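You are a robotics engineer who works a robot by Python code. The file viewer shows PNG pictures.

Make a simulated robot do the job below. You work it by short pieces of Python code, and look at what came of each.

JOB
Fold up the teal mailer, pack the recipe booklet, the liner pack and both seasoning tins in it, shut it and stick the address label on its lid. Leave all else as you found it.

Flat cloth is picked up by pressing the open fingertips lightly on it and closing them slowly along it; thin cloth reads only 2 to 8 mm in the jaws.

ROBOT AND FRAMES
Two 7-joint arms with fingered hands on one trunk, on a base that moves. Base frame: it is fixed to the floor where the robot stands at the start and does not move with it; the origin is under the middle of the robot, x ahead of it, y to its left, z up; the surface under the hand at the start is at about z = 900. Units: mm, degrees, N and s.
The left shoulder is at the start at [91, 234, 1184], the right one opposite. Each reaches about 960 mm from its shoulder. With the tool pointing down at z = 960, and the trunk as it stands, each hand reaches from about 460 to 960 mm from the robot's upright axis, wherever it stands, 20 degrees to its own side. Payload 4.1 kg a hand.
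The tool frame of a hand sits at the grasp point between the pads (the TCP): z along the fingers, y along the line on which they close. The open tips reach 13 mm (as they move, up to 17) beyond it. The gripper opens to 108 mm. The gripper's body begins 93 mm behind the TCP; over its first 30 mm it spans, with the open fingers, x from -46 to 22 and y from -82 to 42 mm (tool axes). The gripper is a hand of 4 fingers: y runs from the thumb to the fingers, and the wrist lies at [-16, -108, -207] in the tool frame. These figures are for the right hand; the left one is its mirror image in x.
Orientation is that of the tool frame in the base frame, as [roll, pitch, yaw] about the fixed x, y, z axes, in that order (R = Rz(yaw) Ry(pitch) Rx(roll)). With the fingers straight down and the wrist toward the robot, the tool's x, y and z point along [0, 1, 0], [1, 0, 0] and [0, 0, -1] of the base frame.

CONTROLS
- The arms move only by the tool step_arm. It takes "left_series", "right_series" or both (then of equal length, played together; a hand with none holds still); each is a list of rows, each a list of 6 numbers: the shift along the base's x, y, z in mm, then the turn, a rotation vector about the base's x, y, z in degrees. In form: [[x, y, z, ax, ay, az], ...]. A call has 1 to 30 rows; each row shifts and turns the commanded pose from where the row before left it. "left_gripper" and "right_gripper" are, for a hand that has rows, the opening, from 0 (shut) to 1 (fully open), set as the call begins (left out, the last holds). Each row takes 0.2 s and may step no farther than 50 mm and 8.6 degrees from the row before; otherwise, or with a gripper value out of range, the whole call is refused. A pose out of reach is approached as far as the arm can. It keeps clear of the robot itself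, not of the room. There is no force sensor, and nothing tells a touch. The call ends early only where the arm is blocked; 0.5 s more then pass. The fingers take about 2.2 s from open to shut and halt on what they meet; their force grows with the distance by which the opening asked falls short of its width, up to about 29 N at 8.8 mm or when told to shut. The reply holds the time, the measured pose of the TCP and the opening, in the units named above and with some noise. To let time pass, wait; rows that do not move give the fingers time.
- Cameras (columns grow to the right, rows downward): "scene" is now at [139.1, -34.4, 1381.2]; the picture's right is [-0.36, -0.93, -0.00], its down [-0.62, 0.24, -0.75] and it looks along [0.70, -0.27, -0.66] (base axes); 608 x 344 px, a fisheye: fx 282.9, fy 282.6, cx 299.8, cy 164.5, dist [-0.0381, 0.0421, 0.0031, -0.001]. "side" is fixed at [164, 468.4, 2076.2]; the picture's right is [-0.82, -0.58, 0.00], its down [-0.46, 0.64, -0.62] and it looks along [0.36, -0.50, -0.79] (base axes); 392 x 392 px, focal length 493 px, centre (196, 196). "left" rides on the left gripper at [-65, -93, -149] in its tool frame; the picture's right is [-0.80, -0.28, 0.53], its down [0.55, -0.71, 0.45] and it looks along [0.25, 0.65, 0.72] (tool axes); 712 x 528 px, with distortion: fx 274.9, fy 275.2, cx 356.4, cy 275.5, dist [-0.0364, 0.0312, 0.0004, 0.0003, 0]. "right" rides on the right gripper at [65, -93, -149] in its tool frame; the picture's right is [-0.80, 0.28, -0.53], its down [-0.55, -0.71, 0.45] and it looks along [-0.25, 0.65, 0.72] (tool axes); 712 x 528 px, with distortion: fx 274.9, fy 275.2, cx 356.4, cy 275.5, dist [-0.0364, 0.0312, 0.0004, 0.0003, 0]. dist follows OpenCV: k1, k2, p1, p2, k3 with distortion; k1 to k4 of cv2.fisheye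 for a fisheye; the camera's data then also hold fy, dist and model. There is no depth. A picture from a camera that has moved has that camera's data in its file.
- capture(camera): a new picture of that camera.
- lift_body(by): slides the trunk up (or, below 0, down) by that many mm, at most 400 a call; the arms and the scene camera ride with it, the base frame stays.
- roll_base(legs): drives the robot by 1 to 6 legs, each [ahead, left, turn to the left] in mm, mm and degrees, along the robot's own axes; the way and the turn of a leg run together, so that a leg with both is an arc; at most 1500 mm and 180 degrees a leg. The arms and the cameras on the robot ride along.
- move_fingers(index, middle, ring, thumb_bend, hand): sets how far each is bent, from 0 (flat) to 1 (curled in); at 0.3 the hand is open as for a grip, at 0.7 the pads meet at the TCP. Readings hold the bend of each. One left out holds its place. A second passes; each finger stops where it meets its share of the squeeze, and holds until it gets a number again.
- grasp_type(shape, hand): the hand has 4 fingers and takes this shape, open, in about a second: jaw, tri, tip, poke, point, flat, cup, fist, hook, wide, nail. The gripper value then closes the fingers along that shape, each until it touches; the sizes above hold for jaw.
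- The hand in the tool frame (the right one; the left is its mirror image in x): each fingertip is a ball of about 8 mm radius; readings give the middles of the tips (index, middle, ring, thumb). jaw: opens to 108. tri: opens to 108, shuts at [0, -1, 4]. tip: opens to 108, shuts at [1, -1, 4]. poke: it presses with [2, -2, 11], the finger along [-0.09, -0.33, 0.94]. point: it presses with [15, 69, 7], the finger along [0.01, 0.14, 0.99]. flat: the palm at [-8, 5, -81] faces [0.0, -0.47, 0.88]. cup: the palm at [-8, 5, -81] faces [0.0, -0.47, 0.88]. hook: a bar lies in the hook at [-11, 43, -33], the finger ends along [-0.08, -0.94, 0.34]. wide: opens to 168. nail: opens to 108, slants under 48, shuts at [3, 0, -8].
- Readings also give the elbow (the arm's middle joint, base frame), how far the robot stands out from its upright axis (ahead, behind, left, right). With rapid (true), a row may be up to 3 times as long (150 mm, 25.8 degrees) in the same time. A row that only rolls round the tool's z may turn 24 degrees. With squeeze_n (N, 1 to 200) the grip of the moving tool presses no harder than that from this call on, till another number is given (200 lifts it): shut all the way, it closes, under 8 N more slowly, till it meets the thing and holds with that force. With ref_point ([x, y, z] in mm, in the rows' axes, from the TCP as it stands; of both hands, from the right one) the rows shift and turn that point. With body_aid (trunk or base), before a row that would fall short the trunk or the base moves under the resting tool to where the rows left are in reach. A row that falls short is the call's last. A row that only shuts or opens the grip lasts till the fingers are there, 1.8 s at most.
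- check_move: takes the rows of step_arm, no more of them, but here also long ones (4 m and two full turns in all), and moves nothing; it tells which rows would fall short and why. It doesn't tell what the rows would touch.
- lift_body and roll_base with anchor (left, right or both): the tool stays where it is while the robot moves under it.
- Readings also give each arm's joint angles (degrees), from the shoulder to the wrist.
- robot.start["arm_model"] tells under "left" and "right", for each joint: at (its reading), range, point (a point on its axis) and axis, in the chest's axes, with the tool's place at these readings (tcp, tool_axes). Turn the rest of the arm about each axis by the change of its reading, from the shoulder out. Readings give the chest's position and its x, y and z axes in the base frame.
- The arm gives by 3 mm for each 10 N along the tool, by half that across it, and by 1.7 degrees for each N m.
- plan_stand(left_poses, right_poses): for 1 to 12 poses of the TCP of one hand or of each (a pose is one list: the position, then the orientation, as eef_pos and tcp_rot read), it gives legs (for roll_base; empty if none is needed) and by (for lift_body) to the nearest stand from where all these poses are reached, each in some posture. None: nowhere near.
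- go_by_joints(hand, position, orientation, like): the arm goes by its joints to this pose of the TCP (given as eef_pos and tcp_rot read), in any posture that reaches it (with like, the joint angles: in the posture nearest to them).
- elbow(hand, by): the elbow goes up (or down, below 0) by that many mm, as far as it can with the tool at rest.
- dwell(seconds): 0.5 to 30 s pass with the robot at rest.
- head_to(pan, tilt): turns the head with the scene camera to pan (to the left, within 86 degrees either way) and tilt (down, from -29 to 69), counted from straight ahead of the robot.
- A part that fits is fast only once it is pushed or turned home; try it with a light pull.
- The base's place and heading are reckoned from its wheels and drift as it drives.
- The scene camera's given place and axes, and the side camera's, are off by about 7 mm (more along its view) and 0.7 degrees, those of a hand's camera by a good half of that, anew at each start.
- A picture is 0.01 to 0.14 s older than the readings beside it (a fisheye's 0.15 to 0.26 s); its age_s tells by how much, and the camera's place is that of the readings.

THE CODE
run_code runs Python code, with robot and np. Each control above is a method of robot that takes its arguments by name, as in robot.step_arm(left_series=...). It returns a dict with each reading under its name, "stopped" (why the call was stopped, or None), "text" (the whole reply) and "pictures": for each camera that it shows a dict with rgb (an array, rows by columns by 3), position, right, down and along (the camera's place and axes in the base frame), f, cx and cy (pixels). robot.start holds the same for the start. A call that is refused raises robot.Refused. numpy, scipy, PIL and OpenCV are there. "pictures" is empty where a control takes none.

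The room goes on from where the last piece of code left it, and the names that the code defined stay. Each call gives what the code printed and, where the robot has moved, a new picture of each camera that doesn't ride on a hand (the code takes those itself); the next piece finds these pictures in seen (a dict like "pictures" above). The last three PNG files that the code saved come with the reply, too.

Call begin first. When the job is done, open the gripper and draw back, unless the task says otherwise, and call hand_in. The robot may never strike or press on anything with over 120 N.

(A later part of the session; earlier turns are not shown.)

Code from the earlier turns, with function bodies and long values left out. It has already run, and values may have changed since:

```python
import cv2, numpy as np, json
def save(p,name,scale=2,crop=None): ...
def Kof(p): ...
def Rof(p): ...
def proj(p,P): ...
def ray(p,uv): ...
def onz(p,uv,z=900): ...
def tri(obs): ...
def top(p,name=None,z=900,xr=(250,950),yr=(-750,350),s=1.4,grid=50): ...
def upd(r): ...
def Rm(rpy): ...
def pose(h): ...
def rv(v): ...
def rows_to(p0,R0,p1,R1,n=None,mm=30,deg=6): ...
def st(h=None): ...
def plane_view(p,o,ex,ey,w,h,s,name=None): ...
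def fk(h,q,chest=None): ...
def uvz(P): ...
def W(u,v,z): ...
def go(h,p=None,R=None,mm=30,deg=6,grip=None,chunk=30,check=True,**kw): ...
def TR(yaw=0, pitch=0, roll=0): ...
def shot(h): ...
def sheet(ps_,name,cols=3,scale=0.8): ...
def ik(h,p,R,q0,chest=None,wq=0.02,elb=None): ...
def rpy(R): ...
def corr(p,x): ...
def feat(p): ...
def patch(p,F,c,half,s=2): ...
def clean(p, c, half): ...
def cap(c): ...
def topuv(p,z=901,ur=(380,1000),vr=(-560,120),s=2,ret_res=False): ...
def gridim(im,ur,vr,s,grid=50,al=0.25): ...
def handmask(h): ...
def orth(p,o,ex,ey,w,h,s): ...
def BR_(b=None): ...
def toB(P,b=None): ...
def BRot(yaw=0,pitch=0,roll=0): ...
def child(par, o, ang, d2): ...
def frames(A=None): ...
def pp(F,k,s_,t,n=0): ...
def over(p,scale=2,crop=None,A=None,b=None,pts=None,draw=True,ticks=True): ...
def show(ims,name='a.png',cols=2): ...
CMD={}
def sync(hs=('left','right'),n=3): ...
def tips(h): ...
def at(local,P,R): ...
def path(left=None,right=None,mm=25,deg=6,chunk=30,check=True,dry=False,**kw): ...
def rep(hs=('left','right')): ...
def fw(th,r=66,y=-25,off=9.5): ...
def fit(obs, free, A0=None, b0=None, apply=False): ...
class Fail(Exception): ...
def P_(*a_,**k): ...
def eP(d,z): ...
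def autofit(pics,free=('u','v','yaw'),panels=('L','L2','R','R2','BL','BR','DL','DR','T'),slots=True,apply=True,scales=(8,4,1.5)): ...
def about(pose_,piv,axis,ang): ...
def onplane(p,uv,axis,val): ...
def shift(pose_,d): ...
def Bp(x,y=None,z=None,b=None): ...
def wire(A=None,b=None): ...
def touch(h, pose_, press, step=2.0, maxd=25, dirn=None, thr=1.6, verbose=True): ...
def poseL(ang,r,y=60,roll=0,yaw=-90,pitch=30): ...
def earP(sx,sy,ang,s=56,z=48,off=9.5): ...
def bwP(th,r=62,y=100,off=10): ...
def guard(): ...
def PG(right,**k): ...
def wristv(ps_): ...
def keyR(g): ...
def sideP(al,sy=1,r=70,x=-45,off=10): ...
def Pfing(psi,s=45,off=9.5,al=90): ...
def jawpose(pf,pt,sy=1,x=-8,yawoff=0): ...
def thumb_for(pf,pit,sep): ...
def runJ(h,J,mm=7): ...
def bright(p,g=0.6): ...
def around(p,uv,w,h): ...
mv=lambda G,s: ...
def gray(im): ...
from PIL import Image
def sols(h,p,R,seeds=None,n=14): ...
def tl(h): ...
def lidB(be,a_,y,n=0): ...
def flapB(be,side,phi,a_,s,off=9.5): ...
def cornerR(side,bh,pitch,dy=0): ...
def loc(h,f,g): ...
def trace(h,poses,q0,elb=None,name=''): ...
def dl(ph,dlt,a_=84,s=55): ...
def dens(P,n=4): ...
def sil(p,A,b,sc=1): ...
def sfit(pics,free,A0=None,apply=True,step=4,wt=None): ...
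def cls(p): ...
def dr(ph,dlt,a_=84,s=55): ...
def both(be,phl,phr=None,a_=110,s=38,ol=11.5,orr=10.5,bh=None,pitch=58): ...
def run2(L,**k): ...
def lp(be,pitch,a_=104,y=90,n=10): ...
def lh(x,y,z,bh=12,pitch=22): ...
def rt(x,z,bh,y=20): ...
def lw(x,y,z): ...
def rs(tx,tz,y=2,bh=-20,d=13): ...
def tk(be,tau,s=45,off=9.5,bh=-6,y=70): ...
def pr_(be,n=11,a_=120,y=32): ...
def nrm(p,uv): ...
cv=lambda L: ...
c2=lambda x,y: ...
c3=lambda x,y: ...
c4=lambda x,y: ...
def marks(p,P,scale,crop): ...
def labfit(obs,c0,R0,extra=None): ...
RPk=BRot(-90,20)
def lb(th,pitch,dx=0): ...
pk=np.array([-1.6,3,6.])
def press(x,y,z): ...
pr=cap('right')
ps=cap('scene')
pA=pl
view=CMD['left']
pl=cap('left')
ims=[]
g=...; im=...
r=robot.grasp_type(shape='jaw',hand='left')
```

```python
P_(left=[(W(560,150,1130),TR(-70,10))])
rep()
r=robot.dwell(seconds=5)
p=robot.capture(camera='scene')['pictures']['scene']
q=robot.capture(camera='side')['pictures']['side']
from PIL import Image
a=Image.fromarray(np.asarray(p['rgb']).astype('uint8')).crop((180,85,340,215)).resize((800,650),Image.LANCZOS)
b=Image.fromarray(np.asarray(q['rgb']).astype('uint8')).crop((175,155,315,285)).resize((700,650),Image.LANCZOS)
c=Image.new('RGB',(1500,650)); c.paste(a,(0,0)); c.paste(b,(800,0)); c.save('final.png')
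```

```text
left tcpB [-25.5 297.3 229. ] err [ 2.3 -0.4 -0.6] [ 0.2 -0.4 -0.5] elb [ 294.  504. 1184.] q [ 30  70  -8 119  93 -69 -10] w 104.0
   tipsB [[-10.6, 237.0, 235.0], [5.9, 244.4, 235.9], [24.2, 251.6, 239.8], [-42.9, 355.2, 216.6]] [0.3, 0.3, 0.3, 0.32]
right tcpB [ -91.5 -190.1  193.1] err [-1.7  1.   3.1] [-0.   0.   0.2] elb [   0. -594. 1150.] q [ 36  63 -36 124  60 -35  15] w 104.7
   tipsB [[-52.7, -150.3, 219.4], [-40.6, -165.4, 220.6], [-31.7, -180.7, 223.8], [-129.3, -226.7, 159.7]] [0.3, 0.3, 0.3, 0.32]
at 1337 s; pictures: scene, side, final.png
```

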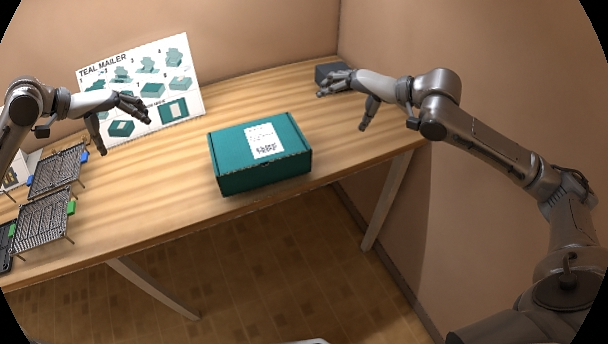

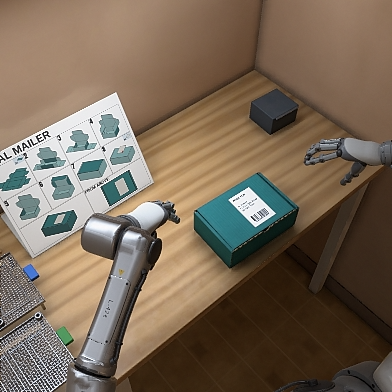

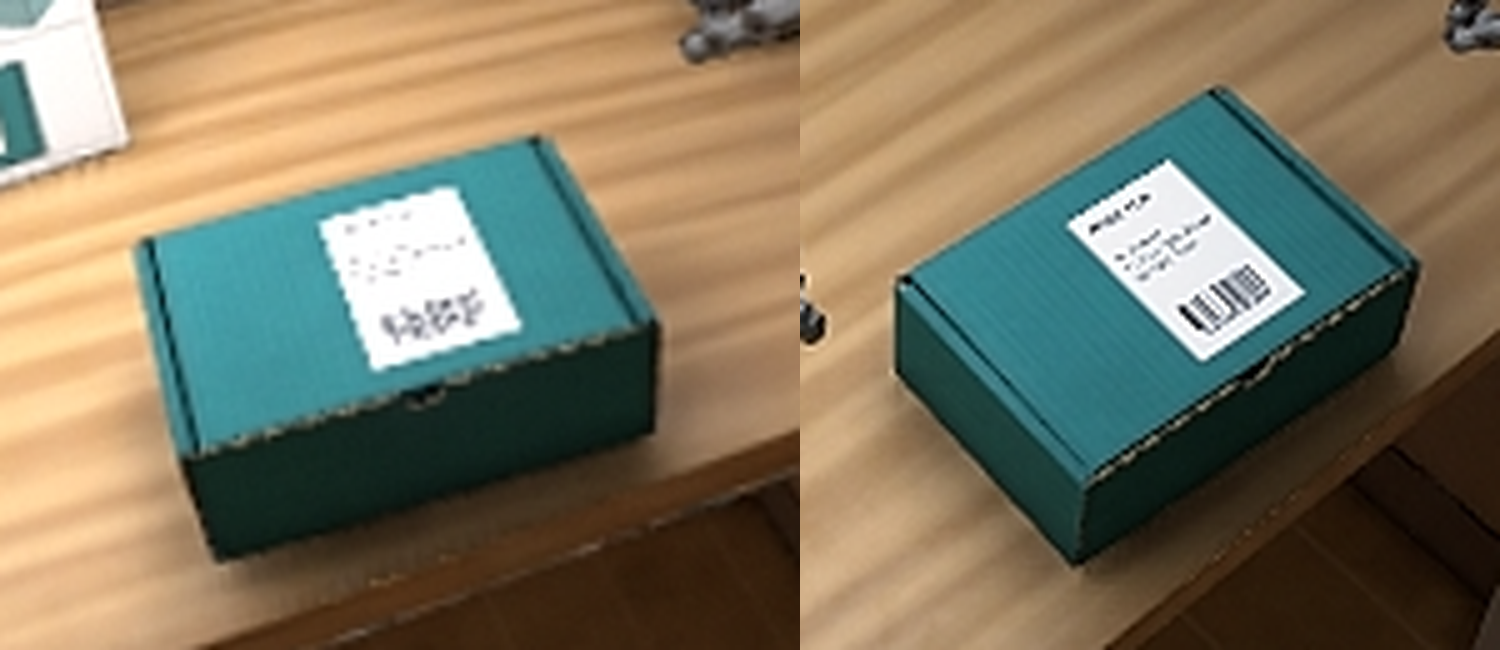

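Request:
hand_in()

```text
Handed in.
```

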